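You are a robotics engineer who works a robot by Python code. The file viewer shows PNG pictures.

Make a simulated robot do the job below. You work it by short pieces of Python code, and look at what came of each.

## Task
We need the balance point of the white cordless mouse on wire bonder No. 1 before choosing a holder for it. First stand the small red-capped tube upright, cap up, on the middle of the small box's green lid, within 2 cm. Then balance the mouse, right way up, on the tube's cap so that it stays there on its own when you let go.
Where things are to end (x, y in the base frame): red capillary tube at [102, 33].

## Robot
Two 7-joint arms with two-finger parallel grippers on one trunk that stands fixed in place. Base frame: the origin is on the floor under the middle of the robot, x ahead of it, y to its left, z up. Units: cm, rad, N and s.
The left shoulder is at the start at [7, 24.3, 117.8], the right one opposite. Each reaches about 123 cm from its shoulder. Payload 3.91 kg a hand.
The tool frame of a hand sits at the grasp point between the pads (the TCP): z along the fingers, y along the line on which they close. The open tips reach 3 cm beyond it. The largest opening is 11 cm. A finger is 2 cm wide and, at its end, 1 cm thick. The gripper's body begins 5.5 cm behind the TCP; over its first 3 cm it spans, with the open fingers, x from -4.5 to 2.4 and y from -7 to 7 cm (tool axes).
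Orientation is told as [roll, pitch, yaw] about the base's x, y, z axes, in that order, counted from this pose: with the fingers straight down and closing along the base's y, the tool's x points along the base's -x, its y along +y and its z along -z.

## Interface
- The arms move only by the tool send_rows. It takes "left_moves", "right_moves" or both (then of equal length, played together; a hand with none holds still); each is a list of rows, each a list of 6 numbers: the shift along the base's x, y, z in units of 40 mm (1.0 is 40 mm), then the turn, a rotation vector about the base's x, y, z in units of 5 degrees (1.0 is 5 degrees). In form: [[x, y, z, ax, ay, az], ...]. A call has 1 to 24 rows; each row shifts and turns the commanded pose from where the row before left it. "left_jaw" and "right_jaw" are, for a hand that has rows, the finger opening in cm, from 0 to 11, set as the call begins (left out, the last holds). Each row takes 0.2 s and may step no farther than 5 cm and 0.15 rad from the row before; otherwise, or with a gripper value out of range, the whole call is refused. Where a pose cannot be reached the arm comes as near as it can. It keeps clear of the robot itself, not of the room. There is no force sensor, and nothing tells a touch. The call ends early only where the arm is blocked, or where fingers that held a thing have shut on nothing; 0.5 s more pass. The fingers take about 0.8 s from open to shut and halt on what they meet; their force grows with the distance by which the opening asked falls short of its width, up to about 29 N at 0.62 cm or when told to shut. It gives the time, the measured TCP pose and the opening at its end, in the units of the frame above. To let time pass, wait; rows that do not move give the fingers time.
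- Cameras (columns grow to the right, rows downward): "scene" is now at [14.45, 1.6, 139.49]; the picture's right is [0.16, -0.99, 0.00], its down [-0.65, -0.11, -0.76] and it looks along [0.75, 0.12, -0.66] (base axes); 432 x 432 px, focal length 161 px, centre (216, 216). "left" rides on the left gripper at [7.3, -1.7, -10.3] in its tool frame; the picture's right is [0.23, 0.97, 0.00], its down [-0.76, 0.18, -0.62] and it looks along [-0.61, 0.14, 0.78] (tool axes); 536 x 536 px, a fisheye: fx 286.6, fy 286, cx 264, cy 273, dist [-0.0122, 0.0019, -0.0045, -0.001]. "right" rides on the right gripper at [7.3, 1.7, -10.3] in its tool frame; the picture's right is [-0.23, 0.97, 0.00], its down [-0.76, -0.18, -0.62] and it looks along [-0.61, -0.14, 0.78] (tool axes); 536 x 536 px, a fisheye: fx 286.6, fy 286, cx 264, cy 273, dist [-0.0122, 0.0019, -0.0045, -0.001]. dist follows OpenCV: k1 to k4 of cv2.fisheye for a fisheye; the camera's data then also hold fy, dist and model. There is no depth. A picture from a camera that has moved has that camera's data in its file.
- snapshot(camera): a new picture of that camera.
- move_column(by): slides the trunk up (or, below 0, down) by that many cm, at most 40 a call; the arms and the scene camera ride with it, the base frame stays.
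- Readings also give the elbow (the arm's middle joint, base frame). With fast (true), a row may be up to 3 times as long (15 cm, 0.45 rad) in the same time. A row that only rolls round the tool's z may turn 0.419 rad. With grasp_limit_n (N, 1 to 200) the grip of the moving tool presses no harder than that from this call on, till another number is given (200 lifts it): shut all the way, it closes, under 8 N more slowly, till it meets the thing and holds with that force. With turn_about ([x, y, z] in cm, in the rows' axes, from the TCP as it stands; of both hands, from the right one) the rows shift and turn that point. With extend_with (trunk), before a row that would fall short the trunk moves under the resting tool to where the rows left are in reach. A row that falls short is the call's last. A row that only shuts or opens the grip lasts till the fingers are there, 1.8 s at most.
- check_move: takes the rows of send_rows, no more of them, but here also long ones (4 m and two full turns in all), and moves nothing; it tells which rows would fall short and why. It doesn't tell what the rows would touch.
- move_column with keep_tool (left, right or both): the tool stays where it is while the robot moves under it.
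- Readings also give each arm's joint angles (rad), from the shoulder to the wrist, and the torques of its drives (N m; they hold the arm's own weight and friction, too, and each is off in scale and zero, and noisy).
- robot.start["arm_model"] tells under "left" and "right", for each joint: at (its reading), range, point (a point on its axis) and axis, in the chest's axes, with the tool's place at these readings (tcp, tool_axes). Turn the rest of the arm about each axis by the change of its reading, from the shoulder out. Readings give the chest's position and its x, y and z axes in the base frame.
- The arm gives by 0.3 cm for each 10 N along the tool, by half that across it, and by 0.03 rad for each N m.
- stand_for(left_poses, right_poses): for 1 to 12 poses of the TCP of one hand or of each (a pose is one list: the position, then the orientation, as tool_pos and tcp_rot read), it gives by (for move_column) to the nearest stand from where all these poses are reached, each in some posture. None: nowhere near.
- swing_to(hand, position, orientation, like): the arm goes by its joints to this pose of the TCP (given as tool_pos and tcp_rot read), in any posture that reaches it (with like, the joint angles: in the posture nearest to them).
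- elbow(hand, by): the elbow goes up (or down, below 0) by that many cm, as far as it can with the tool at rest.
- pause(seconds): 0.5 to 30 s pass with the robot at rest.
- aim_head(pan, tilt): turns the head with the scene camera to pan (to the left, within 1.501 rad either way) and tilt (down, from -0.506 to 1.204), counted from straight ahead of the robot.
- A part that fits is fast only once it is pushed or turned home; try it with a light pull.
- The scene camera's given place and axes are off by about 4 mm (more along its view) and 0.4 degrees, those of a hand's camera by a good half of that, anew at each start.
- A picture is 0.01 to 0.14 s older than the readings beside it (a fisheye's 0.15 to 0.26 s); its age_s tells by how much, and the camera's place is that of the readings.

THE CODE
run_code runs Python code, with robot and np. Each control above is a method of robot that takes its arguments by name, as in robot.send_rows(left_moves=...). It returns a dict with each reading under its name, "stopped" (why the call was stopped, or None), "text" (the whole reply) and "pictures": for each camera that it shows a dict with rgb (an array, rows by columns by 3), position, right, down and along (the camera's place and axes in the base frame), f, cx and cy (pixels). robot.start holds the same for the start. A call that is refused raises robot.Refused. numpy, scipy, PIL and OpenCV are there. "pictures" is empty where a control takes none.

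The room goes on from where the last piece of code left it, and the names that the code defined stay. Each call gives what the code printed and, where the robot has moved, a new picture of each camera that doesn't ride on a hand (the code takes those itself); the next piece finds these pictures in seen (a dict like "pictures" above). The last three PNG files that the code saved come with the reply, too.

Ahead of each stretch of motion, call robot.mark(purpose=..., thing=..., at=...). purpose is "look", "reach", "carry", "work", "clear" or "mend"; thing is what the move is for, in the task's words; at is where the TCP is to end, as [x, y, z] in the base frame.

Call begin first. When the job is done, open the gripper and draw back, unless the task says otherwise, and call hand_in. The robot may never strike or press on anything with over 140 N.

Request:
begin()

```text
The code runs in /workdir/runs/start0.
clock: 0.0
left_tool_pos: [61.73, 48.95, 127.01]
left_tcp_rot: [0.0, 0.001, 0.001]
left_opening: 10.99
left_joint angles: [-0.164, 2.119, 0.374, 1.925, 2.133, -1.532, 0.494]
left_joint torques: [23.04, 31.86, 11.46, -7.88, 0.02, -0.08, 0.56]
left_elbow: [15.28, 69.59, 146.21]
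right_tool_pos: [52.5, -13.48, 130.74]
right_tcp_rot: [-0.001, 0.002, 0.0]
right_opening: 11.0
right_joint angles: [1.963, 0.799, -1.295, 2.152, -1.021, 1.859, -1.669]
right_joint torques: [38.48, -10.12, 13.27, -13.88, 0.37, 0.1, -0.59]
right_elbow: [43.76, -60.76, 134.23]
trunk travel left (down, up): [-62.3, 31.7]
chest position: [0.83, 0.21, 117.81]
chest axes: [[1.0, 0.0, -0.0072], [0.0, 1.0, -0.0016], [0.0072, 0.0016, 1.0]]
head pan, tilt: [0.162, 0.709]
at 0 s; pictures: scene
```

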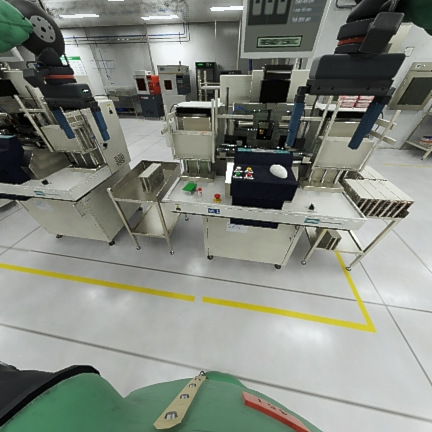

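```python
from PIL import Image
import cv2
print(robot.start.keys())
print(robot.start['text'] if 'text' in robot.start else '')
print(robot.start['arm_model'])
def save(rgb,name,box=None,scale=1):
    im=Image.fromarray(np.asarray(rgb).astype(np.uint8))
    if box: im=im.crop(box)
    if scale!=1: im=im.resize((int(im.width*scale),int(im.height*scale)),Image.BICUBIC)
    im.save(name)
S=robot.start['pictures']['scene']
print({k:v for k,v in S.items() if k!='rgb'})
save(S['rgb'],'s.png',(160,130,320,240),6)
L0=robot.snapshot(camera='left')['pictures']['left']
R0=robot.snapshot(camera='right')['pictures']['right']
print({k:v for k,v in L0.items() if k!='rgb'})
save(L0['rgb'],'l.png',scale=2);save(R0['rgb'],'r.png',scale=2)
```

```text
dict_keys(['stopped', 'text', 'clock', 'left_tool_pos', 'left_tcp_rot', 'left_opening', 'left_joint angles', 'left_joint torques', 'left_elbow', 'right_tool_pos', 'right_tcp_rot', 'right_opening', 'right_joint angles', 'right_joint torques', 'right_elbow', 'trunk travel left (down, up)', 'chest position', 'chest axes', 'head pan, tilt', 'pictures', 'arm_model'])
clock: 0.0
left_tool_pos: [61.73, 48.95, 127.01]
left_tcp_rot: [0.0, 0.001, 0.001]
left_opening: 10.99
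left_joint angles: [-0.164, 2.119, 0.374, 1.925, 2.133, -1.532, 0.494]
left_joint torques: [23.04, 31.86, 11.46, -7.88, 0.02, -0.08, 0.56]
left_elbow: [15.28, 69.59, 146.21]
right_tool_pos: [52.5, -13.48, 130.74]
right_tcp_rot: [-0.001, 0.002, 0.0]
right_opening: 11.0
right_joint angles: [1.963, 0.799, -1.295, 2.152, -1.021, 1.859, -1.669]
right_joint torques: [38.48, -10.12, 13.27, -13.88, 0.37, 0.1, -0.59]
right_elbow: [43.76, -60.76, 134.23]
trunk travel left (down, up): [-62.3, 31.7]
chest position: [0.83, 0.21, 117.81]
chest axes: [[1.0, 0.0, -0.0072], [0.0, 1.0, -0.0016], [0.0072, 0.0016, 1.0]]
head pan, tilt: [0.162, 0.709]
{'left': {'at': [-0.16371, 2.119, 0.37298, 1.92457, 2.13297, -1.5324, 0.49445], 'range': [[-1.15192, 2.96706], [-0.40143, 2.56563], [-2.56563, 2.56563], [0.03491, 2.51327], [-2.86234, 2.86234], [-2.00713, 2.00713], [-3.00197, 3.00197]], 'point': [[6.16, 15.4, 0.14], [6.16, 24.06, 0.16], [7.47, 37.89, 8.53], [14.14, 69.46, 28.67], [29.73, 64.62, 30.24], [59.61, 48.53, 29.32], [59.69, 48.55, 23.82]], 'axis': [[0.0, -1.0, -0.0016], [0.9878, 0.0003, -0.156], [-0.0813, -0.8526, -0.5162], [0.236, 0.4867, -0.8411], [-0.8802, 0.4738, 0.0272], [-0.4742, -0.8804, -0.0087], [-0.014, -0.0024, 0.9999]], 'slides': [False, False, False, False, False, False, False], 'tcp': [59.88, 48.58, 10.32], 'tool_axes': [[-0.9999, -0.0003, -0.014], [-0.0003, 1.0, 0.0024], [0.014, 0.0024, -0.9999]]}, 'right': {'at': [1.96297, 0.80006, -1.29486, 2.15217, -1.02154, 1.85843, -1.66906], 'range': [[-1.15192, 2.96706], [-0.40143, 2.56563], [-2.56563, 2.56563], [0.03491, 2.51327], [-2.86234, 2.86234], [-2.00713, 2.00713], [-3.00197, 3.00197]], 'point': [[6.16, -15.78, 0.09], [6.16, -24.44, 0.08], [16.57, -36.09, 4.45], [42.83, -60.78, 16.6], [47.35, -46.4, 23.08], [50.42, -14.03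, 32.81], [50.49, -14.02, 27.31]], 'axis': [[0.0, -1.0, -0.0016], [0.3889, 0.0015, -0.9213], [0.6418, -0.7178, 0.2697], [-0.5542, -0.1911, 0.8101], [0.0904, 0.9537, 0.2868], [-0.9951, 0.0982, -0.0131], [0.0133, 0.0021, -0.9999]], 'slides': [False, False, False, False, False, False, False], 'tcp': [50.67, -13.99, 13.81], 'tool_axes': [[-0.9999, 0.0001, -0.0133], [0.0001, 1.0, 0.0021], [0.0133, 0.0021, -0.9999]]}}
{'position': array([ 14.45,   1.6 , 139.49]), 'right': array([ 1.610e-01, -9.869e-01,  5.000e-04]), 'down': array([-0.6471, -0.1059, -0.755 ]), 'along': array([ 0.7452,  0.1213, -0.6557]), 'f': 161.3, 'cx': 216.0, 'cy': 216.0, 'age_s': 0.033}
{'position': array([ 54.28,  47.23, 137.39]), 'right': array([-0.2263,  0.9741, -0.0011]), 'down': array([0.7614, 0.1777, 0.6235]), 'along': array([ 0.6075,  0.1402, -0.7818]), 'f': 286.6, 'cx': 264.0, 'cy': 273.0, 'fy': 286.0, 'dist': array([-0.0122,  0.0019, -0.0045, -0.001 ]), 'model': 'fisheye', 'age_s': 0.161}
at 0 s; pictures: s.png, l.png, r.png
```

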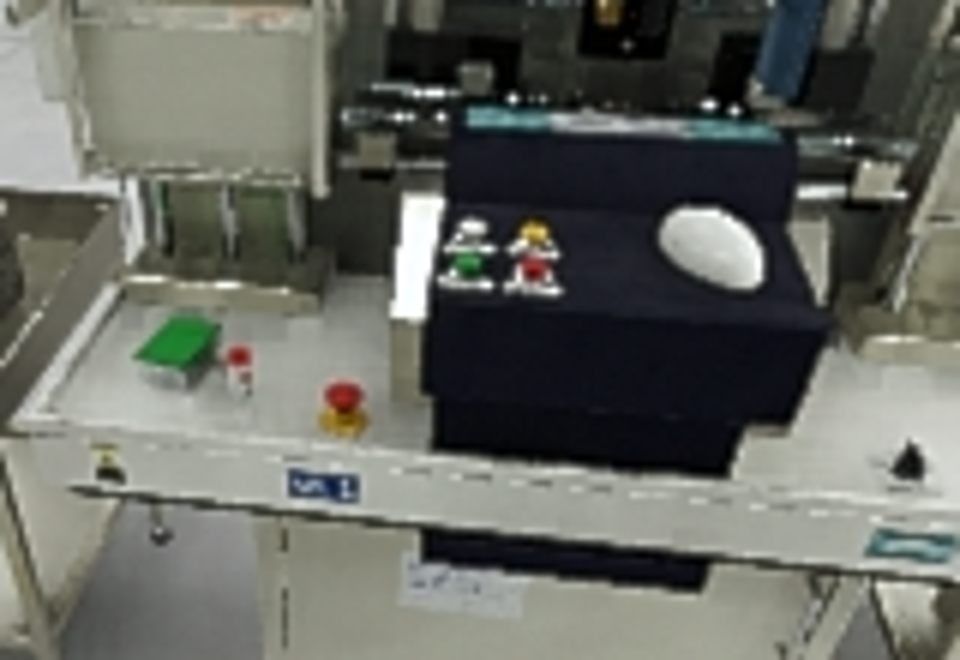

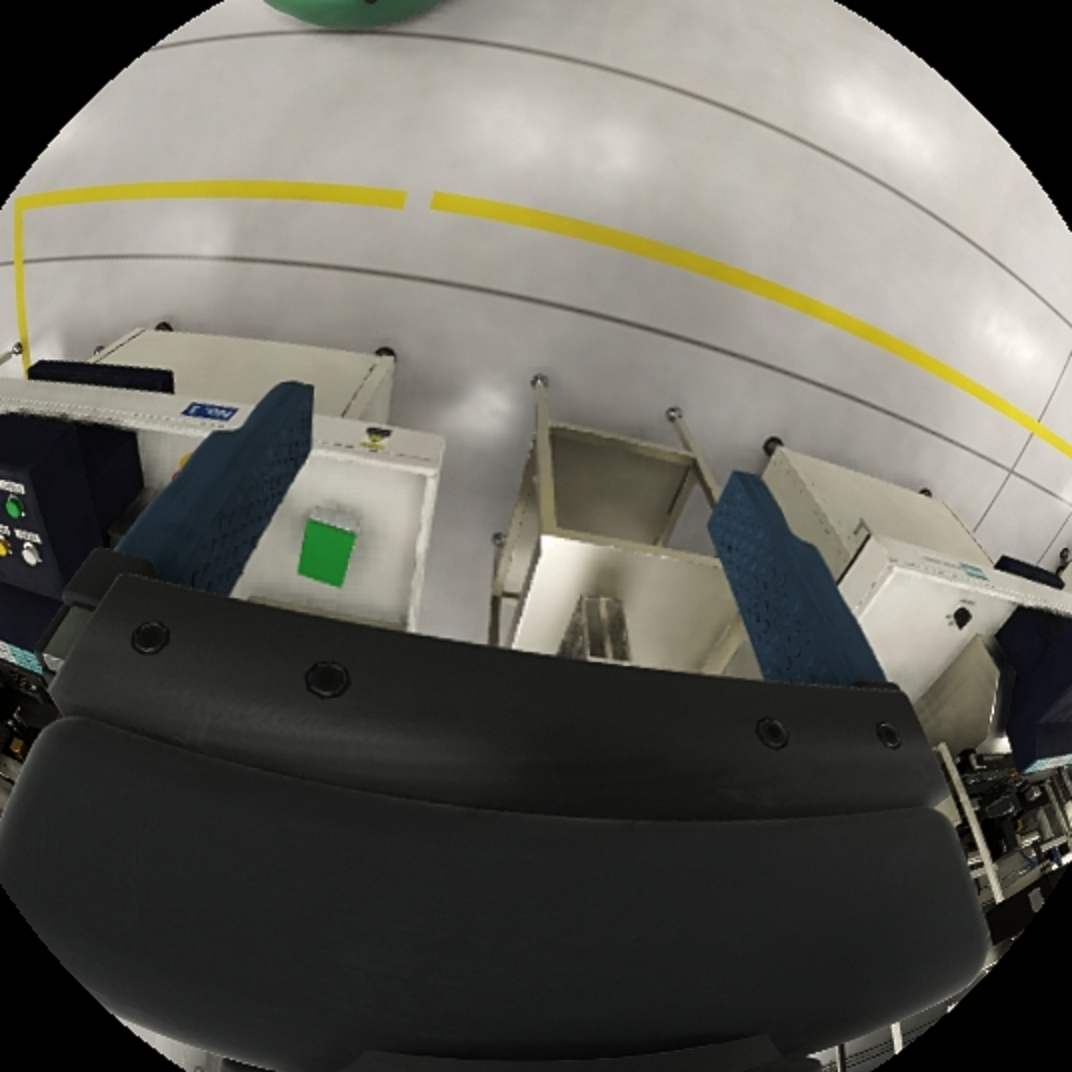

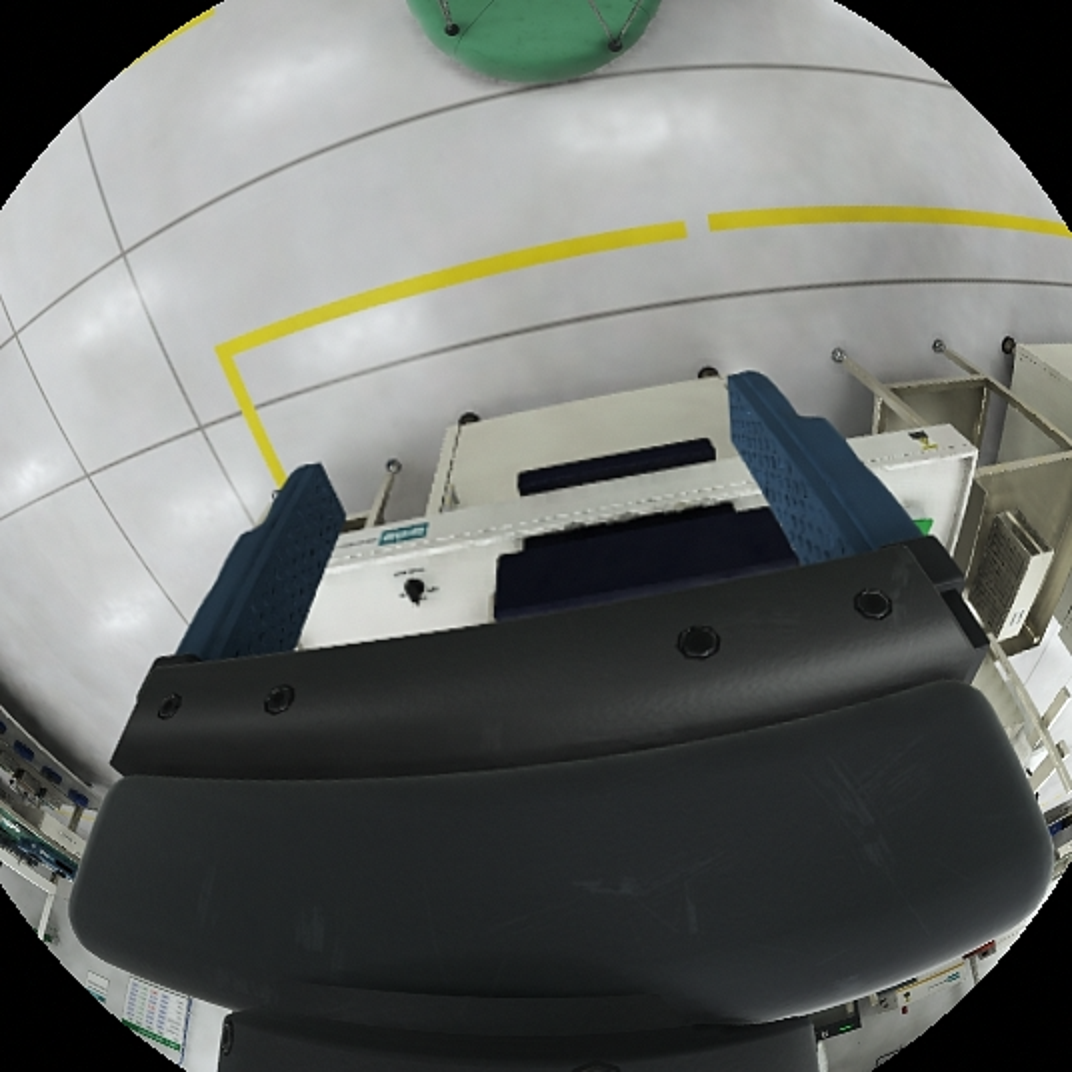

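```python
from scipy.spatial.transform import Rotation as Rot
from scipy.optimize import least_squares
def ray(P,u,v):
    x=(u-P['cx'])/P['f']; y=(v-P['cy'])/P.get('fy',P['f'])
    if P.get('model')=='fisheye':
        td=np.hypot(x,y); k=P['dist']; t=td
        for i in range(20):
            t=td/(1+k[0]*t**2+k[1]*t**4+k[2]*t**6+k[3]*t**8)
        s=np.sin(t)/max(td,1e-9); d=np.array([x*s,y*s,np.cos(t)])
    else: d=np.array([x,y,1.])
    w=d[0]*np.array(P['right'])+d[1]*np.array(P['down'])+d[2]*np.array(P['along'])
    return np.array(P['position'],float),w/np.linalg.norm(w)
def proj(P,X):
    X=np.asarray(X,float); d=X-np.array(P['position'])
    x=d@np.array(P['right']);y=d@np.array(P['down']);z=d@np.array(P['along'])
    if P.get('model')=='fisheye':
        r=np.hypot(x,y);t=np.arctan2(r,z);k=P['dist']
        td=t*(1+k[0]*t**2+k[1]*t**4+k[2]*t**6+k[3]*t**8); s=td/np.maximum(r,1e-9)
        return np.stack([P['cx']+P['f']*x*s,P['cy']+P['fy']*y*s],-1)
    return np.stack([P['cx']+P['f']*x/z,P['cy']+P['f']*y/z],-1)
def tri(obs):
    A=np.zeros((3,3));b=np.zeros(3)
    for P,u,v in obs:
        o,d=ray(P,u,v);M=np.eye(3)-np.outer(d,d);A+=M;b+=M@o
    X=np.linalg.solve(A,b)
    return X,[np.round(proj(P,X)-[u,v],1) for P,u,v in obs]
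def onz(P,u,v,z):
    o,d=ray(P,u,v);return o+d*(z-o[2])/d[2]
np.set_printoptions(precision=3,suppress=True)
sc=lambda x,y:(160+x/6-.5,130+y/6-.5)
print('lid',tri([(S,*sc(180,341)),(L0,326/2-.5,553/2-.5)]))
print('green btn',tri([(S,*sc(468,264)),(L0,13/2-.5,507/2-.5)]))
print('white btn',tri([(S,*sc(472,230)),(L0,30/2-.5,554/2-.5)]))
print('corner',tri([(S,*sc(10,425)),(L0,441/2-.5,467/2-.5),(R0,976/2-.5,449/2-.5)]))
print('knob',tri([(S,*sc(909,462)),(R0,415/2-.5,590/2-.5)]))
for z in (76,78,80,82): print(z,onz(S,*sc(240,390),z),onz(S,*sc(344,420),z))
for z in (92,94,96,98): print(z,onz(S,*sc(712,248),z))
```

```text
lid (array([100.501,  32.765,  86.319]), [array([-0.1,  0.1]), array([-0.2,  0.2])])
green btn (array([ 86.355,   2.939, 104.498]), [array([ 0. , -0.1]), array([ 0.1, -0.2])])
white btn (array([ 92.478,   3.011, 104.527]), [array([-0.,  0.]), array([-0.1,  0. ])])
corner (array([87.548, 45.389, 82.837]), [array([2.5, 0.4]), array([ 2.2, -0.6]), array([ 3.1, -0.1])])
knob (array([ 92.059, -38.579,  85.483]), [array([0.1, 0. ]), array([0.3, 0. ])])
76 [107.662  28.634  76.   ] [103.597  15.543  76.   ]
78 [104.726  27.783  78.   ] [100.788  15.104  78.   ]
80 [101.789  26.931  80.   ] [97.98  14.664 80.   ]
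82 [98.853 26.079 82.   ] [95.172 14.225 82.   ]
92 [120.151 -22.932  92.   ]
94 [115.7   -21.899  94.   ]
96 [111.248 -20.866  96.   ]
98 [106.797 -19.833  98.   ]
at 0 s; pictures: none, as the robot has not moved
```

```python
save(S['rgb'],'s.png',(130,0,400,240),4)
save(L0['rgb'],'l.png',(100,190,260,330),6)
T=[]
for i in range(8):
    r=robot.snapshot(camera='scene'); T.append(r['left_joint torques'])
print(np.array(T)); print(r['text'])
print(robot.stand_for(left_poses=[[98,26,88,0,0,0],[102,33,92,0,0,0],[91,-16,107,0,0,0.5],[102,33,96,0,0,0]]))
```

```text
Traceback (most recent call last):
  File "code3", line 6, in <module>
    r=robot.snapshot(camera='scene'); T.append(r['left_joint torques'])
                                               ~^^^^^^^^^^^^^^^^^^^^^^
KeyError: 'left_joint torques'
at 0 s; pictures: s.png, l.png
```

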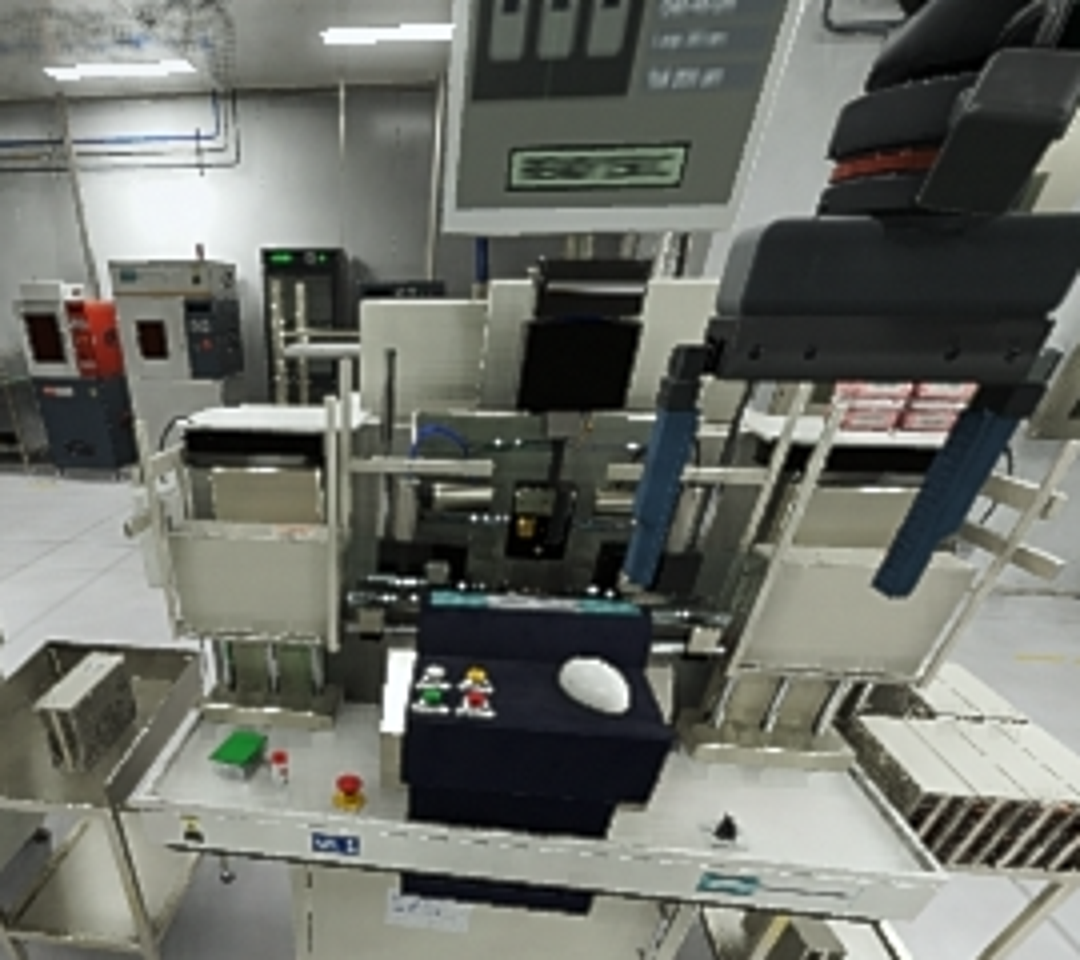

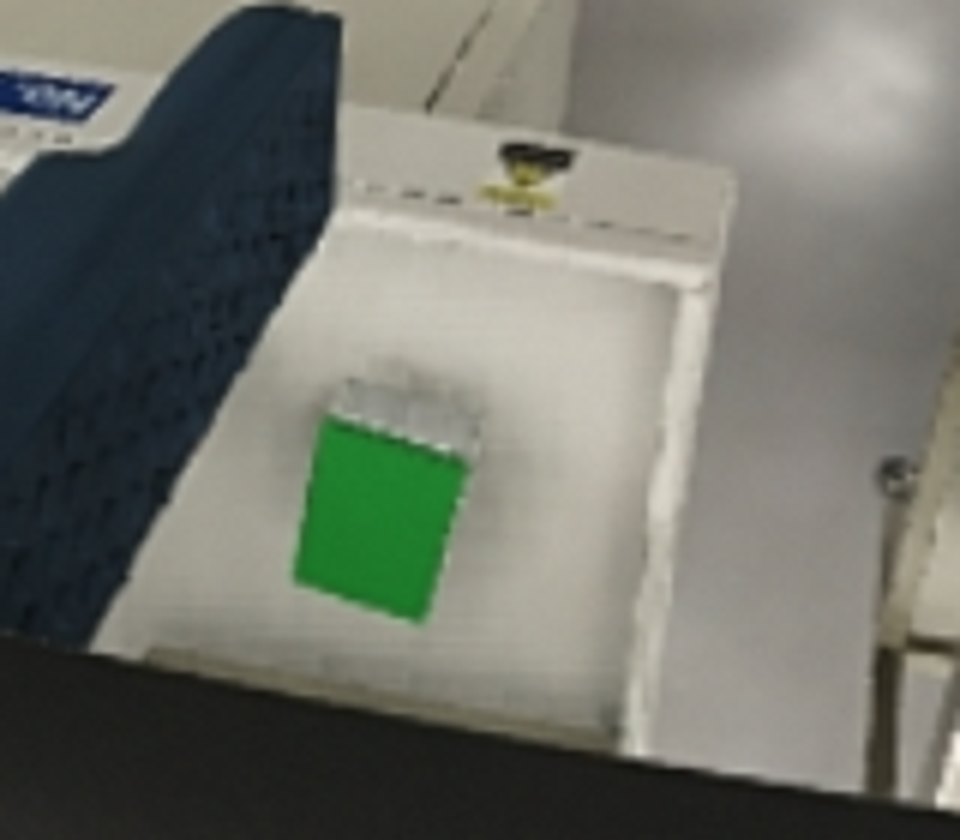

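```python
s4=lambda x,y:(130+x/4-.5,y/4-.5)
print(r.keys(), r['text'])
for z in (81,82,83): print(onz(S,*s4(200,718),z),onz(S,*s4(332,725),z))
print(tri([(S,*s4(205,718)),(L0,100+625/6-.5,190+718/6-.5)]))
def onx(P,u,v,x):
    o,d=ray(P,u,v);return o+d*(x-o[0])/d[0]
for x in (105,110,115): print(onx(S,*s4(178,636),x),onx(S,*s4(335,648),x),onx(S,*s4(333,400),x),onx(S,*s4(140,420),x), onx(S,*s4(445,230),x), onx(S,*s4(735,228),x))
print(robot.stand_for(left_poses=[[98,26,88,0,0,0],[102,33,92,0,0,0],[91,-16,107,0,0,0.5],[102,33,96,0,0,0]]))
for z in (103,104,105,106): print(z,onz(S,*sc(712,248),z),onz(S,*sc(670,212),z),onz(S,*sc(757,285),z))
```

```text
dict_keys(['stopped', 'text', 'taken', 'pictures']) taken
[118.335  46.309  81.   ] [119.712  21.369  81.   ]
[116.559  45.545  82.   ] [117.913  21.031  82.   ]
[114.783  44.78   83.   ] [116.113  20.693  83.   ]
(array([112.794,  43.389,  83.67 ]), [array([-0.4,  0.6]), array([-1.3,  1.5])])
[105.     41.935 101.999] [105.     17.985 101.746] [105.     17.898 131.223] [105.     42.038 128.86 ] [105.      6.376 145.19 ] [105.    -20.943 145.06 ]
[110.     44.162  99.929] [110.     18.889  99.662] [110.     18.798 130.767] [110.     44.271 128.273] [110.      6.64  145.504] [110.    -22.188 145.368]
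[115.     46.389  97.859] [115.     19.794  97.578] [115.     19.698 130.31 ] [115.     46.504 127.686] [115.      6.904 145.819] [115.    -23.433 145.675]
{'stopped': None, 'text': 'by: 0.0', 'by': 0.0, 'pictures': {}}
103 [ 95.668 -17.25  103.   ] [102.645 -14.419 103.   ] [ 89.384 -19.953 103.   ]
104 [ 93.442 -16.733 104.   ] [100.228 -13.98  104.   ] [ 87.33  -19.363 104.   ]
105 [ 91.217 -16.217 105.   ] [ 97.811 -13.541 105.   ] [ 85.277 -18.772 105.   ]
106 [ 88.991 -15.7   106.   ] [ 95.394 -13.102 106.   ] [ 83.223 -18.181 106.   ]
at 0 s; pictures: scene
```

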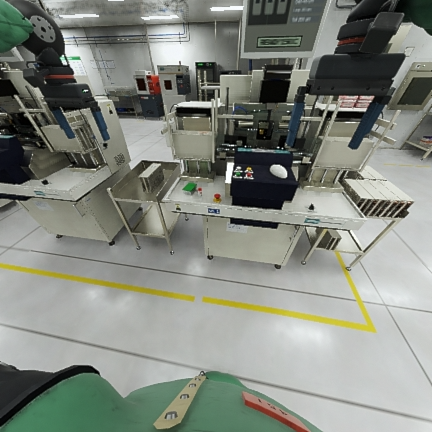

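```python
RB=np.diag([-1.,1,-1])
def Rm(rpy): return Rot.from_euler('xyz',rpy).as_matrix()@RB
def rpy(R): return Rot.from_matrix(R@RB).as_euler('xyz')
state=dict(robot.start); LOG=[]
def upd(r):
    for k,v in r.items():
        if k!='pictures': state[k]=v
    LOG.append({k:v for k,v in r.items() if k not in('pictures','text')})
    return r
def pose(h): return np.array(state[h+'_tool_pos'],float),Rm(state[h+'_tcp_rot'])
def mkrows(h,p,o=None,n=None,via=None,step=3.5,astep=0.1):
    p0,R0_=pose(h); p=np.array(p,float)
    R1=R0_ if o is None else (Rm(o) if np.ndim(o)==1 else o)
    rv=Rot.from_matrix(R1@R0_.T).as_rotvec()
    ctrl=[p0]+[np.array(v,float) for v in (via or [])]+[p]
    ts=np.linspace(0,1,400); from math import comb
    m=len(ctrl)-1
    C=sum(comb(m,i)*((1-ts)**(m-i)*ts**i)[:,None]*ctrl[i] for i in range(m+1))
    s=np.r_[0,np.cumsum(np.linalg.norm(np.diff(C,axis=0),axis=1))]; Ln=s[-1]
    if n is None: n=int(min(24,max(2,np.ceil(max(Ln/step,np.linalg.norm(rv)/astep)*1.35))))
    t=np.linspace(0,1,n+1); e=0.4*t+0.6*(0.5-0.5*np.cos(np.pi*t))
    pts=np.stack([np.interp(e*Ln,s,C[:,i]) for i in range(3)],1) if Ln>1e-6 else np.tile(p0,(n+1,1))
    return np.hstack([np.diff(pts,axis=0)/4,np.diff(e)[:,None]*rv/np.radians(5)]).tolist()
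def show(h):
    print(h,'pos',state[h+'_tool_pos'],'rot',state[h+'_tcp_rot'],'open',state[h+'_opening'],'elbow',state[h+'_elbow'],'tq',state[h+'_joint torques'],'q',state[h+'_joint angles'],'stop',state['stopped'],'t',state['clock'],'chest',state['chest position'])
def go(h,p,o=None,jaw=None,n=None,via=None,step=3.5,**kw):
    a={h+'_moves':mkrows(h,p,o,n,via,step)}
    if jaw is not None: a[h+'_jaw']=jaw
    r=upd(robot.send_rows(**a,**kw)); show(h); return r
def snap(c): return robot.snapshot(camera=c)['pictures'][c]
rows=mkrows('left',[86,30,103],[0,-0.35,0])
print(robot.check_move(left_moves=rows+[[3,-1,-4,0,0,0],[1,2,1,0,0,0]])['text'])
robot.mark(purpose='reach',thing='small red-capped tube',at=[98,26,87])
r=go('left',[86,30,103],[0,-0.35,0],jaw=8)
print(r['pictures'].keys())
L1=snap('left'); save(L1['rgb'],'l.png',scale=2)
```

```text
left hand would fall short: row 17, 18 (row 17: joint 1, 2 at its end (1 is at the shoulder); short by 6.6 cm and 0.0 rad; another posture of the arm reaches the last pose; with extend_with the robot looks for a place from which the rows are in reach)
left pos [85.83, 30.09, 103.04] rot [0.003, -0.347, 0.004] open 7.99 elbow [42.14, 56.72, 143.54] tq [43.0, 11.65, 11.2, -6.57, -0.03, 0.12, 0.47] q [-0.873, 2.454, 0.639, 1.77, 1.742, -0.843, 0.894] stop None t 4.4 chest [1.04, 0.04, 117.81]
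dict_keys([])
at 4 s; pictures: scene, l.png
```

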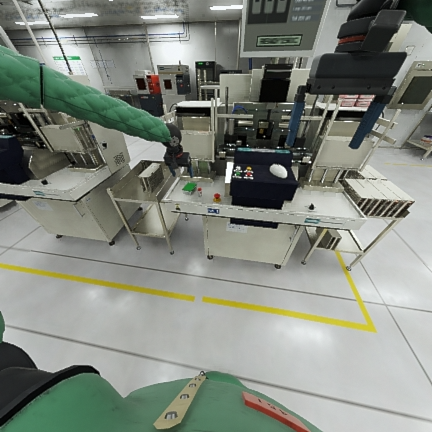

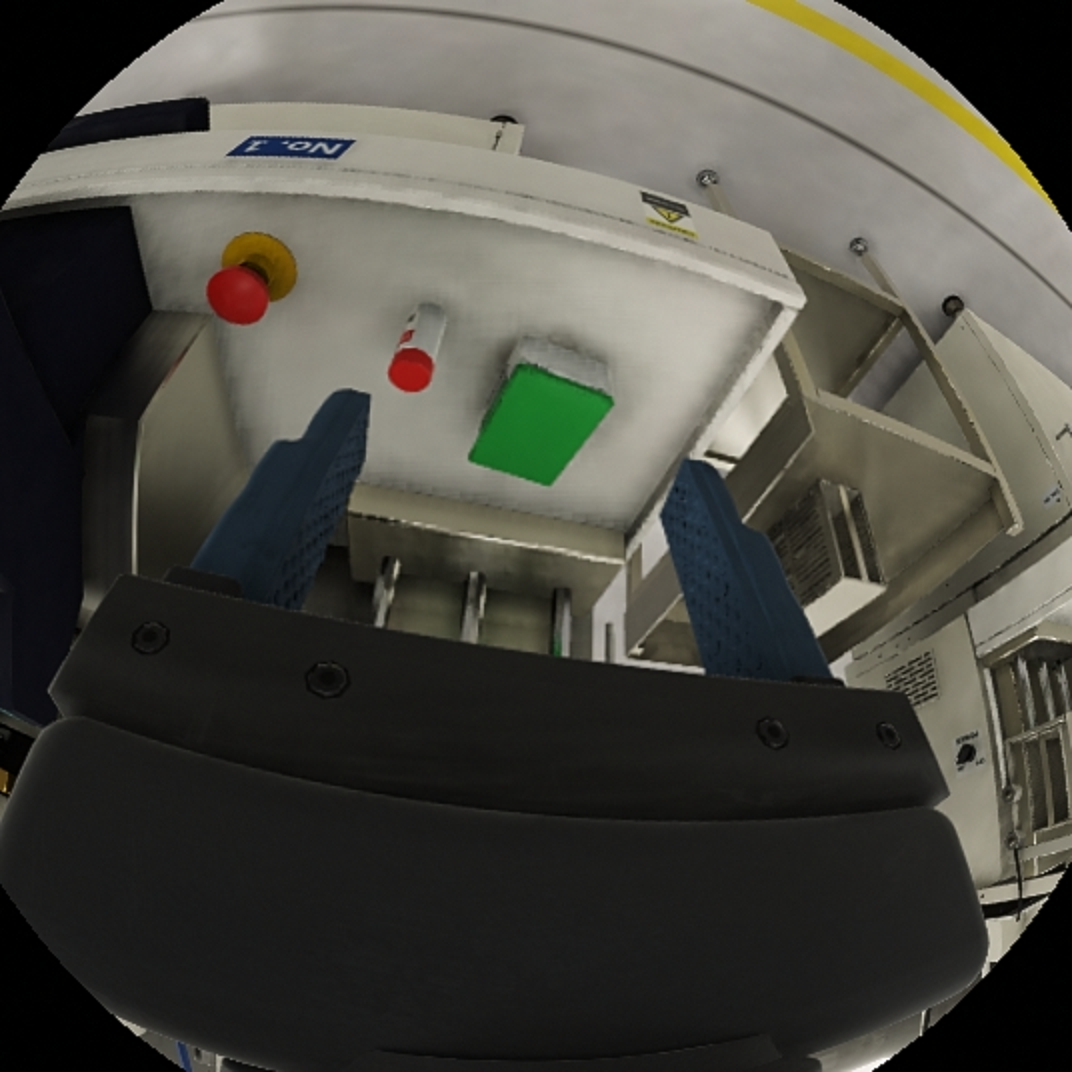

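```python
AM=robot.start['arm_model']
def fk(h,q,chest=None):
    m=AM[h]; R=np.eye(3); t=np.zeros(3); pts=[];axs=[]
    for i in range(7):
        a=np.array(m['axis'][i]);a/=np.linalg.norm(a);p=np.array(m['point'][i])
        pts.append(R@p+t);axs.append(R@a)
        Ri=Rot.from_rotvec(a*(q[i]-m['at'][i])).as_matrix()
        t=t+R@(p-Ri@p); R=R@Ri
    C=np.array(state['chest axes']).T; c=np.array(state['chest position'] if chest is None else chest)
    return C@(R@np.array(m['tcp'])+t)+c, C@R@np.array(m['tool_axes']).T, np.array(pts)@C.T+c, np.array(axs)@C.T
p,R,pts,axs=fk('left',state['left_joint angles']);print(p,rpy(R));print(pts)
def ik(h,p,R,q0,elz=None,chest=None):
    rg=np.array(AM[h]['range'])
    def f(q):
        pp,RR,pts,_=fk(h,q,chest)
        e=[pp-p,20*Rot.from_matrix(RR@R.T).as_rotvec(),0.02*(q-q0)]
        if elz is not None: e.append([0.1*(pts[3][2]-elz)])
        return np.concatenate(e)
    s=least_squares(f,np.clip(q0,rg[:,0]+.031,rg[:,1]-.031),bounds=(rg[:,0]+.03,rg[:,1]-.03))
    return s.x,np.linalg.norm(s.fun[:6]),fk(h,s.x,chest)[2][3]
q0=np.array(state['left_joint angles'])
for cz in (117.8,108):
  for elz in (None,cz+15,cz+5):
    print('chest',cz,'elz',elz)
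    for P_,o in (([98,26,87],[0,-.35,0]),([102,33,91],[0,-.35,0]),([91,-16,107],[0,-.35,.5]),([102,33,95],[0,-.35,0])):
        print(ik('left',np.array(P_),Rm(o),q0,elz,[1.04,.04,cz]))
save(L1['rgb'],'l.png',(180,135,320,255),7)
```

```text
[ 85.13   29.956 103.833] [ 0.005 -0.353  0.003]
[[  7.203  15.439 117.888]
 [  7.208  24.099 117.904]
 [ 16.825  34.384 125.954]
 [ 42.273  56.672 143.345]
 [ 55.753  49.43  137.446]
 [ 78.549  29.84  121.66 ]
 [ 80.458  29.878 116.501]]
chest 117.8 elz None
(array([-1.122,  2.536,  0.636,  1.57 ,  1.662, -0.539,  0.894]), np.float64(7.051896343157486), array([ 49.717,  53.059, 134.988]))
(array([-1.122,  2.536,  0.628,  1.421,  1.847, -0.589,  0.658]), np.float64(5.414600211437861), array([ 49.712,  53.08 , 134.964]))
(array([-1.122,  2.536,  1.159,  1.873,  1.461, -0.743,  1.766]), np.float64(23.583773384316274), array([ 49.684,  52.074, 136.632]))
(array([-1.122,  2.536,  0.688,  1.383,  1.865, -0.686,  0.623]), np.float64(3.818124525329563), array([ 49.744,  52.934, 135.132]))
chest 117.8 elz 132.8
(array([-1.122,  2.536,  0.636,  1.57 ,  1.662, -0.539,  0.894]), np.float64(7.051896437535625), array([ 49.717,  53.059, 134.988]))
(array([-1.122,  2.536,  0.628,  1.421,  1.847, -0.589,  0.657]), np.float64(5.414600356764145), array([ 49.712,  53.08 , 134.964]))
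(array([-1.122,  2.536,  1.159,  1.873,  1.461, -0.743,  1.766]), np.float64(23.583773505635698), array([ 49.684,  52.074, 136.632]))
(array([-1.122,  2.536,  0.688,  1.383,  1.865, -0.686,  0.623]), np.float64(3.8181247954391617), array([ 49.744,  52.934, 135.132]))
chest 117.8 elz 122.8
(array([-1.122,  2.536,  0.636,  1.57 ,  1.662, -0.539,  0.894]), np.float64(7.051899617980484), array([ 49.717,  53.059, 134.987]))
(array([-1.122,  2.536,  0.628,  1.421,  1.847, -0.588,  0.657]), np.float64(5.4146048561546305), array([ 49.712,  53.08 , 134.964]))
(array([-1.122,  2.536,  1.159,  1.873,  1.461, -0.742,  1.766]), np.float64(23.583774886067648), array([ 49.684,  52.074, 136.631]))
(array([-1.122,  2.536,  0.688,  1.383,  1.865, -0.686,  0.623]), np.float64(3.8181321292708232), array([ 49.744,  52.934, 135.131]))
chest 108 elz None
(array([-1.122,  2.536,  0.787,  1.494,  1.734, -0.772,  0.798]), np.float64(2.975778132242114), array([ 49.777,  52.711, 125.62 ]))
(array([-1.122,  2.536,  0.783,  1.326,  1.876, -0.834,  0.581]), np.float64(1.978024922700846), array([ 49.776,  52.719, 125.608]))
(array([-1.122,  2.536,  1.284,  1.833,  1.509, -0.849,  1.713]), np.float64(22.36101261302192), array([ 49.577,  51.943, 127.265]))
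(array([-1.122,  2.536,  0.852,  1.287,  1.875, -0.936,  0.557]), np.float64(1.032423143468488), array([ 49.786,  52.575, 125.819]))
chest 108 elz 123
(array([-1.122,  2.536,  0.787,  1.494,  1.734, -0.772,  0.798]), np.float64(2.9757785927108604), array([ 49.777,  52.711, 125.62 ]))
(array([-1.122,  2.536,  0.783,  1.326,  1.876, -0.834,  0.581]), np.float64(1.978025671978594), array([ 49.776,  52.719, 125.608]))
(array([-1.122,  2.536,  1.284,  1.833,  1.509, -0.849,  1.713]), np.float64(22.36101275828528), array([ 49.577,  51.943, 127.265]))
(array([-1.122,  2.536,  0.852,  1.287,  1.875, -0.935,  0.557]), np.float64(1.03242495421733), array([ 49.786,  52.575, 125.819]))
chest 108 elz 113
(array([-1.122,  2.536,  0.787,  1.494,  1.734, -0.772,  0.798]), np.float64(2.975788815329486), array([ 49.777,  52.711, 125.619]))
(array([-1.122,  2.536,  0.783,  1.326,  1.877, -0.834,  0.581]), np.float64(1.9780424938014238), array([ 49.776,  52.719, 125.608]))
(array([-1.122,  2.536,  1.284,  1.833,  1.509, -0.848,  1.713]), np.float64(22.361014261736024), array([ 49.577,  51.943, 127.264]))
(array([-1.122,  2.536,  0.852,  1.287,  1.875, -0.935,  0.557]), np.float64(1.0324606428955108), array([ 49.786,  52.575, 125.819]))
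at 4 s; pictures: l.png
```

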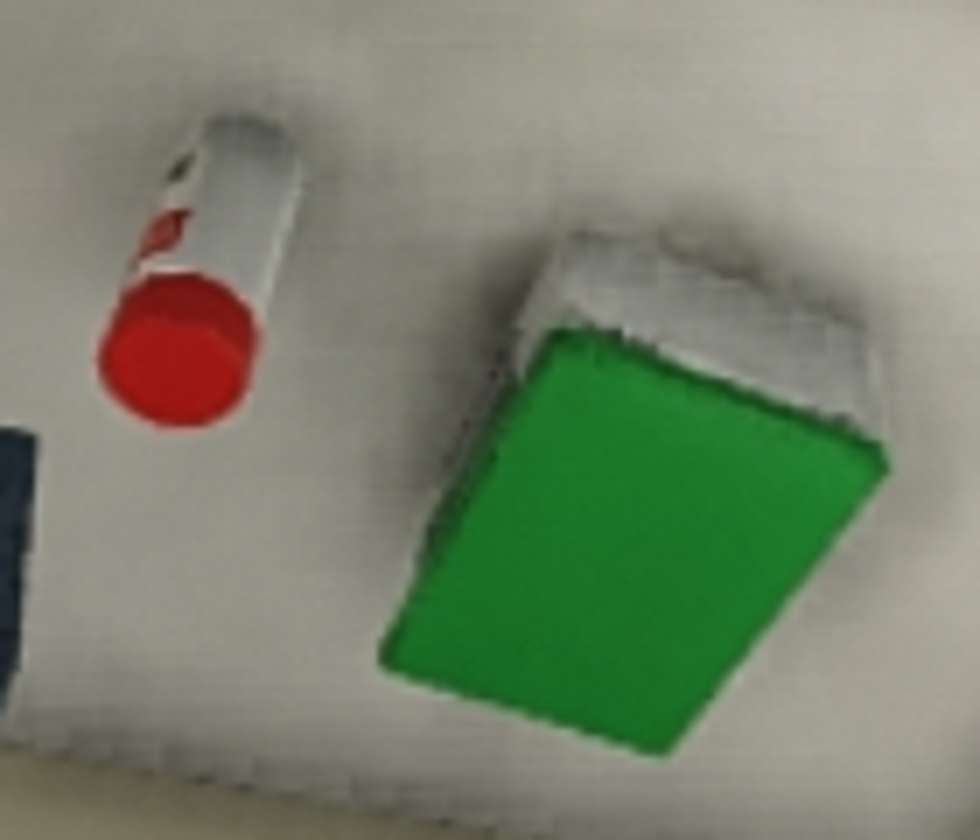

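```python
l7=lambda x,y:(180+x/7-.5,135+y/7-.5)
l6=lambda x,y:(100+x/6-.5,190+y/6-.5)
for a,b in (((545,352),(322,420)),((889,470),(469,465)),((665,757),(424,626)),((379,664),(293,581))):
    print(tri([(L1,*l7(*a)),(L0,*l6(*b))]))
print('lid',tri([(S,*sc(180,341)),(L1,*l7(615,567))]))
print('cap',tri([(S,*sc(239,354)),(L1,*l7(173,368))]))
print('estop',tri([(S,*sc(344,395)),(L1,238/2-.5,294/2-.5)]))
rng=np.random.default_rng(0); rg=np.array(AM['left']['range'])
for P_,o in (([98,26,87],[0,-.35,0]),([91,-16,107],[0,-.35,.5])):
    print(P_)
    for i in range(24):
        q,e,el=ik('left',np.array(P_),Rm(o),rng.uniform(rg[:,0],rg[:,1]))
        if e<.1: print(q,el)
```

```text
(array([96.511, 30.239, 85.615]), [array([ 0.1, -0.3]), array([-0.1,  0.1])])
(array([97.484, 36.345, 85.507]), [array([ 0. , -0.2]), array([-0.1,  0.1])])
(array([106.621,  34.679,  85.451]), [array([-0.5,  0.8]), array([ 0.2, -0.5])])
(array([105.611,  28.69 ,  85.319]), [array([-0.5,  0.8]), array([ 0.2, -0.4])])
lid (array([99.583, 32.282, 87.041]), [array([ 0.1, -0.1]), array([ 0.8, -0.4])])
cap (array([95.493, 24.841, 88.667]), [array([ 0.1, -0.1]), array([ 0.7, -0.6])])
estop (array([93.894, 14.053, 85.891]), [array([-0.,  0.]), array([-0.2,  0.2])])
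[98, 26, 87]
[ 0.916  0.462 -0.655  1.369 -2.465  1.609 -2.679] [48.127 46.215 90.087]
[ 1.228  0.652 -1.253  1.369 -2.077  1.34  -2.453] [ 50.068  54.107 103.771]
[ 1.635  0.645 -1.931  1.369 -1.715  1.008 -2.333] [ 52.502  53.817 119.445]
[ 1.813  0.561 -2.252  1.369 -1.511  0.827 -2.323] [ 53.73   50.407 126.88 ]
[ 0.774  0.143 -0.152  1.369  0.197 -1.768  0.122] [47.222 31.301 82.067]
[ 1.084  0.596 -1.     1.369  0.917 -1.456  0.611] [49.205 51.888 97.874]
[ 1.716  0.615 -2.072  1.369 -1.632  0.932 -2.323] [ 53.036  52.623 122.722]
[ 0.938  0.486 -0.706  1.369  0.716 -1.587  0.488] [48.274 47.274 91.189]
[ 0.766  0.008  0.026  1.369 -0.002 -1.782 -0.027] [47.27  24.676 81.407]
[ 1.438  0.676 -1.6    1.369 -1.893  1.175 -2.377] [ 51.292  55.028 111.809]
[ 0.775  0.146 -0.155  1.369  0.2   -1.768  0.124] [47.223 31.415 82.092]
[91, -16, 107]
[ 1.344 -0.006 -1.049  1.22  -2.37   1.937 -1.701] [ 60.259  20.576 107.409]
[ 1.296 -0.036 -0.965  1.22   0.671 -1.977  1.391] [ 59.647  19.11  105.168]
[ 1.497  0.058 -1.306  1.22   1.048 -1.795  1.556] [ 61.307  23.645 114.737]
[ 1.296 -0.036 -0.965  1.22   0.671 -1.977  1.391] [ 59.648  19.11  105.169]
[ 1.813  0.062 -1.811  1.221  1.524 -1.468  1.651] [ 60.054  23.821 129.907]
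[ 1.665  0.08  -1.575  1.221  1.307 -1.626  1.626] [ 61.169  24.705 122.874]
[ 1.874  0.044 -1.911  1.221 -1.525  1.4   -1.491] [ 59.307  22.934 132.776]
[ 1.67   0.08  -1.583  1.221 -1.827  1.621 -1.514] [ 61.146  24.704 123.118]
[ 1.891  0.037 -1.939  1.221 -1.498  1.38  -1.492] [ 59.069  22.63  133.559]
[ 1.917  0.027 -1.983  1.221  1.685 -1.35   1.647] [ 58.675  22.11  134.756]
[ 2.067 -0.064 -2.247  1.221  1.958 -1.166  1.598] [ 55.648  17.702 141.343]
at 4 s; pictures: none, as the robot has not moved
```

```python
qr=np.array(state['right_joint angles'])
def Rdir(az,dip,camup=True):
    z=np.array([np.cos(az)*np.cos(dip),np.sin(az)*np.cos(dip),-np.sin(dip)])
    x=np.array([0,0,1.])-z*z[2]; x/=np.linalg.norm(x)
    if not camup: x=-x
    return np.stack([x,np.cross(z,x),z],1)
for cz in (103,99,95):
    print('chest',cz); ch=[1.04,.04,cz]
    for P_,R in (([95.8,25,88],Rm([0,-.35,0])),([101,32.5,91.5],Rm([0,-.35,0])),([95.8,25,88],Rm([0,-.35,-.6])),([101,32.5,91.5],Rm([0,-.35,-.6])),([101.5,32.5,89.5],Rdir(-1.08,0.05)),([97,41,90],Rdir(-1.08,0.05))):
        q1=q0.copy()
        if R[2,0]>0: q1[6]=-2
        print(' L',ik('left',np.array(P_),R,q1,None,ch))
    for P_,o in (([90,-17,107],[0,-.7,.5]),([100,32,94],[0,-.7,.5]),([100,32,94],[0,-.6,.5]),([95,25,112],[0,-.7,.5])):
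        print(' R',ik('right',np.array(P_),Rm(o),qr,cz+20,ch))
```

```text
chest 103
 L (array([-1.122,  2.536,  0.904,  1.481,  1.729, -0.963,  0.799]), np.float64(0.2937956279902062), array([ 49.785,  52.473, 120.985]))
 L (array([-1.122,  2.536,  0.887,  1.287,  1.861, -0.993,  0.568]), np.float64(0.2004231068480553), array([ 49.786,  52.506, 120.929]))
 L (array([-1.122,  2.521,  0.882,  1.432,  2.005, -0.887,  0.011]), np.float64(4.2748759616296125e-05), array([ 49.394,  53.208, 120.726]))
 L (array([-1.122,  2.534,  0.85 ,  1.223,  2.163, -0.96 , -0.223]), np.float64(6.003918325388711e-05), array([ 49.751,  52.641, 120.798]))
 L (array([-1.122,  2.536,  0.402,  1.276,  1.168,  0.966, -2.314]), np.float64(1.640127629980511), array([ 49.517,  53.677, 119.616]))
 L (array([-1.122,  2.411,  0.413,  1.261,  1.023,  1.068, -2.257]), np.float64(7.984013103591227e-05), array([ 45.883,  59.069, 117.9  ]))
 R (array([ 2.102,  0.745, -1.96 ,  1.696, -1.501,  0.871, -2.658]), np.float64(4.073041236561663e-05), array([ 44.219, -58.592, 122.998]))
 R (array([ 2.027, -0.287, -2.428,  0.919, -0.917,  0.566, -2.603]), np.float64(0.00017612651457484034), array([ 54.417,  -6.781, 122.99 ]))
 R (array([ 2.037, -0.348, -2.536,  0.834, -0.625,  0.661, -2.792]), np.float64(0.00410611693026893), array([ 53.386,  -3.998, 122.751]))
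 R (array([ 1.961,  0.043, -1.728,  1.141, -1.582,  1.038, -2.458]), np.float64(3.5031075654299974e-05), array([ 57.576, -23.078, 122.999]))
chest 99
 L (array([-1.094,  2.536,  0.934,  1.464,  1.758, -1.024,  0.773]), np.float64(2.3946145899010176e-05), array([ 49.271,  52.416, 118.246]))
 L (array([-1.1  ,  2.536,  0.923,  1.266,  1.871, -1.057,  0.549]), np.float64(3.2909964944268396e-05), array([ 49.379,  52.436, 117.977]))
 L (array([-1.105,  2.505,  0.936,  1.424,  1.996, -0.956,  0.013]), np.float64(3.971511682231819e-05), array([ 48.688,  53.799, 117.404]))
 L (array([-1.122,  2.514,  0.94 ,  1.209,  2.109, -1.043, -0.202]), np.float64(5.324054558159588e-05), array([ 49.215,  53.404, 116.829]))
 L (array([-1.122,  2.535,  0.441,  1.225,  1.111,  1.005, -2.238]), np.float64(8.175625795066611e-05), array([ 49.539,  53.603, 115.692]))
 L (array([-1.108,  2.342,  0.539,  1.278,  0.877,  0.99 , -2.158]), np.float64(6.387187741132674e-05), array([ 43.595,  61.542, 113.651]))
 R (array([ 2.095,  0.746, -1.881,  1.666, -1.479,  0.947, -2.687]), np.float64(3.861872494790511e-05), array([ 44.248, -58.561, 118.998]))
 R (array([ 2.013, -0.236, -2.279,  0.903, -1.068,  0.667, -2.577]), np.float64(0.0001221390645505818), array([ 55.195,  -9.031, 118.994]))
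 R (array([ 2.026, -0.295, -2.376,  0.814, -0.812,  0.754, -2.739]), np.float64(0.00020348348026270308), array([ 54.222,  -6.268, 118.99 ]))
 R (array([ 1.955,  0.033, -1.641,  1.095, -1.604,  1.113, -2.5  ]), np.float64(3.6647947729475725e-05), array([ 57.559, -22.539, 119.   ]))
chest 95
 L (array([-1.059,  2.536,  0.952,  1.451,  1.789, -1.07 ,  0.748]), np.float64(2.5990855142523135e-05), array([ 48.564,  52.382, 115.773]))
 L (array([-1.076,  2.536,  0.956,  1.246,  1.88 , -1.113,  0.531]), np.float64(3.6512417612178635e-05), array([ 48.897,  52.377, 115.102]))
 L (array([-1.07 ,  2.506,  0.953,  1.411,  2.02 , -1.006,  0.002]), np.float64(3.9551034440305725e-05), array([ 48.036,  53.723, 114.929]))
 L (array([-1.111,  2.508,  0.999,  1.188,  2.086, -1.113, -0.196]), np.float64(5.0396202265268116e-05), array([ 48.851,  53.56 , 113.42 ]))
 L (array([-1.121,  2.459,  0.593,  1.236,  0.938,  0.915, -2.132]), np.float64(6.449686317499288e-05), array([ 47.543,  56.573, 111.106]))
 L (array([-1.048,  2.343,  0.522,  1.288,  0.866,  0.982, -2.11 ]), np.float64(6.368241041865135e-05), array([ 42.695,  61.507, 111.803]))
 R (array([ 2.085,  0.741, -1.8  ,  1.63 , -1.465,  1.025, -2.714]), np.float64(3.644488580994155e-05), array([ 44.494, -58.292, 114.999]))
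 R (array([ 2.003, -0.206, -2.157,  0.878, -1.162,  0.758, -2.582]), np.float64(9.970927381655355e-05), array([ 55.599, -10.357, 114.996]))
 R (array([ 2.015, -0.26 , -2.237,  0.783, -0.947,  0.846, -2.72 ]), np.float64(0.0001567793265272205), array([ 54.744,  -7.688, 114.993]))
 R (array([ 1.949,  0.016, -1.55 ,  1.041, -1.635,  1.188, -2.545]), np.float64(4.0288275091323755e-05), array([ 57.515, -21.585, 115.   ]))
at 4 s; pictures: none, as the robot has not moved
```

```python
robot.mark(purpose='reach',thing='small red-capped tube',at=[96,25,88])
r=upd(robot.move_column(by=-21,keep_tool='left')); print(r['text'])
rows=mkrows('left',[92,27,94],[0,-0.4,-0.2])
print(robot.check_move(left_moves=rows+[[1,-.5,-1.6,0,0,0],[0,0,1.4,0,0,0],[1.25,1.9,0,0,0,0],[0,0,-.5,0,0,0]])['text'])
```

```text
clock: 8.1
left_tool_pos: [85.92, 30.07, 103.02]
left_tcp_rot: [0.003, -0.347, 0.004]
left_opening: 7.99
left_joint angles: [-0.695, 2.447, 0.757, 1.66, 1.962, -1.115, 0.71]
left_joint torques: [39.64, 15.37, 10.74, -8.92, -0.24, 0.27, 0.34]
left_elbow: [36.76, 56.9, 128.48]
right_tool_pos: [52.49, -13.59, 109.74]
right_tcp_rot: [-0.001, 0.002, 0.0]
right_opening: 11.0
right_joint angles: [1.962, 0.798, -1.295, 2.154, -1.023, 1.859, -1.667]
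right_joint torques: [37.1, -9.94, 13.22, -12.84, 0.06, 0.03, -0.31]
right_elbow: [43.82, -60.35, 113.29]
trunk travel left (down, up): [-41.3, 52.7]
chest position: [0.84, -0.03, 96.9]
chest axes: [[1.0, 0.0, -0.0088], [0.0, 1.0, -0.0004], [0.0088, 0.0004, 1.0]]
head pan, tilt: [0.162, 0.709]
every row is in reach
at 8 s; pictures: scene
```

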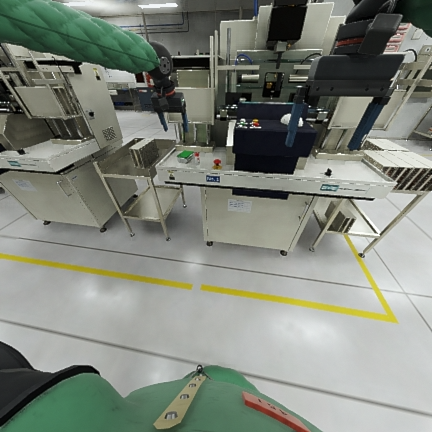

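```python
S2=seen['scene']
r=go('left',[92,26.5,94],[0,-0.4,-0.2],jaw=5.5)
L2=snap('left'); save(L2['rgb'],'l.png',scale=2)
save(S2['rgb'],'s.png',(150,60,330,200),5)
```

```text
left pos [91.97, 26.53, 94.11] rot [0.002, -0.405, -0.203] open 5.5 elbow [42.89, 55.71, 122.38] tq [45.73, 10.42, 11.68, -7.58, -0.11, 0.28, 0.36] q [-0.897, 2.471, 0.848, 1.592, 1.869, -0.97, 0.555] stop None t 9.6 chest [0.9, 0.1, 96.78]
at 10 s; pictures: scene, l.png, s.png
```

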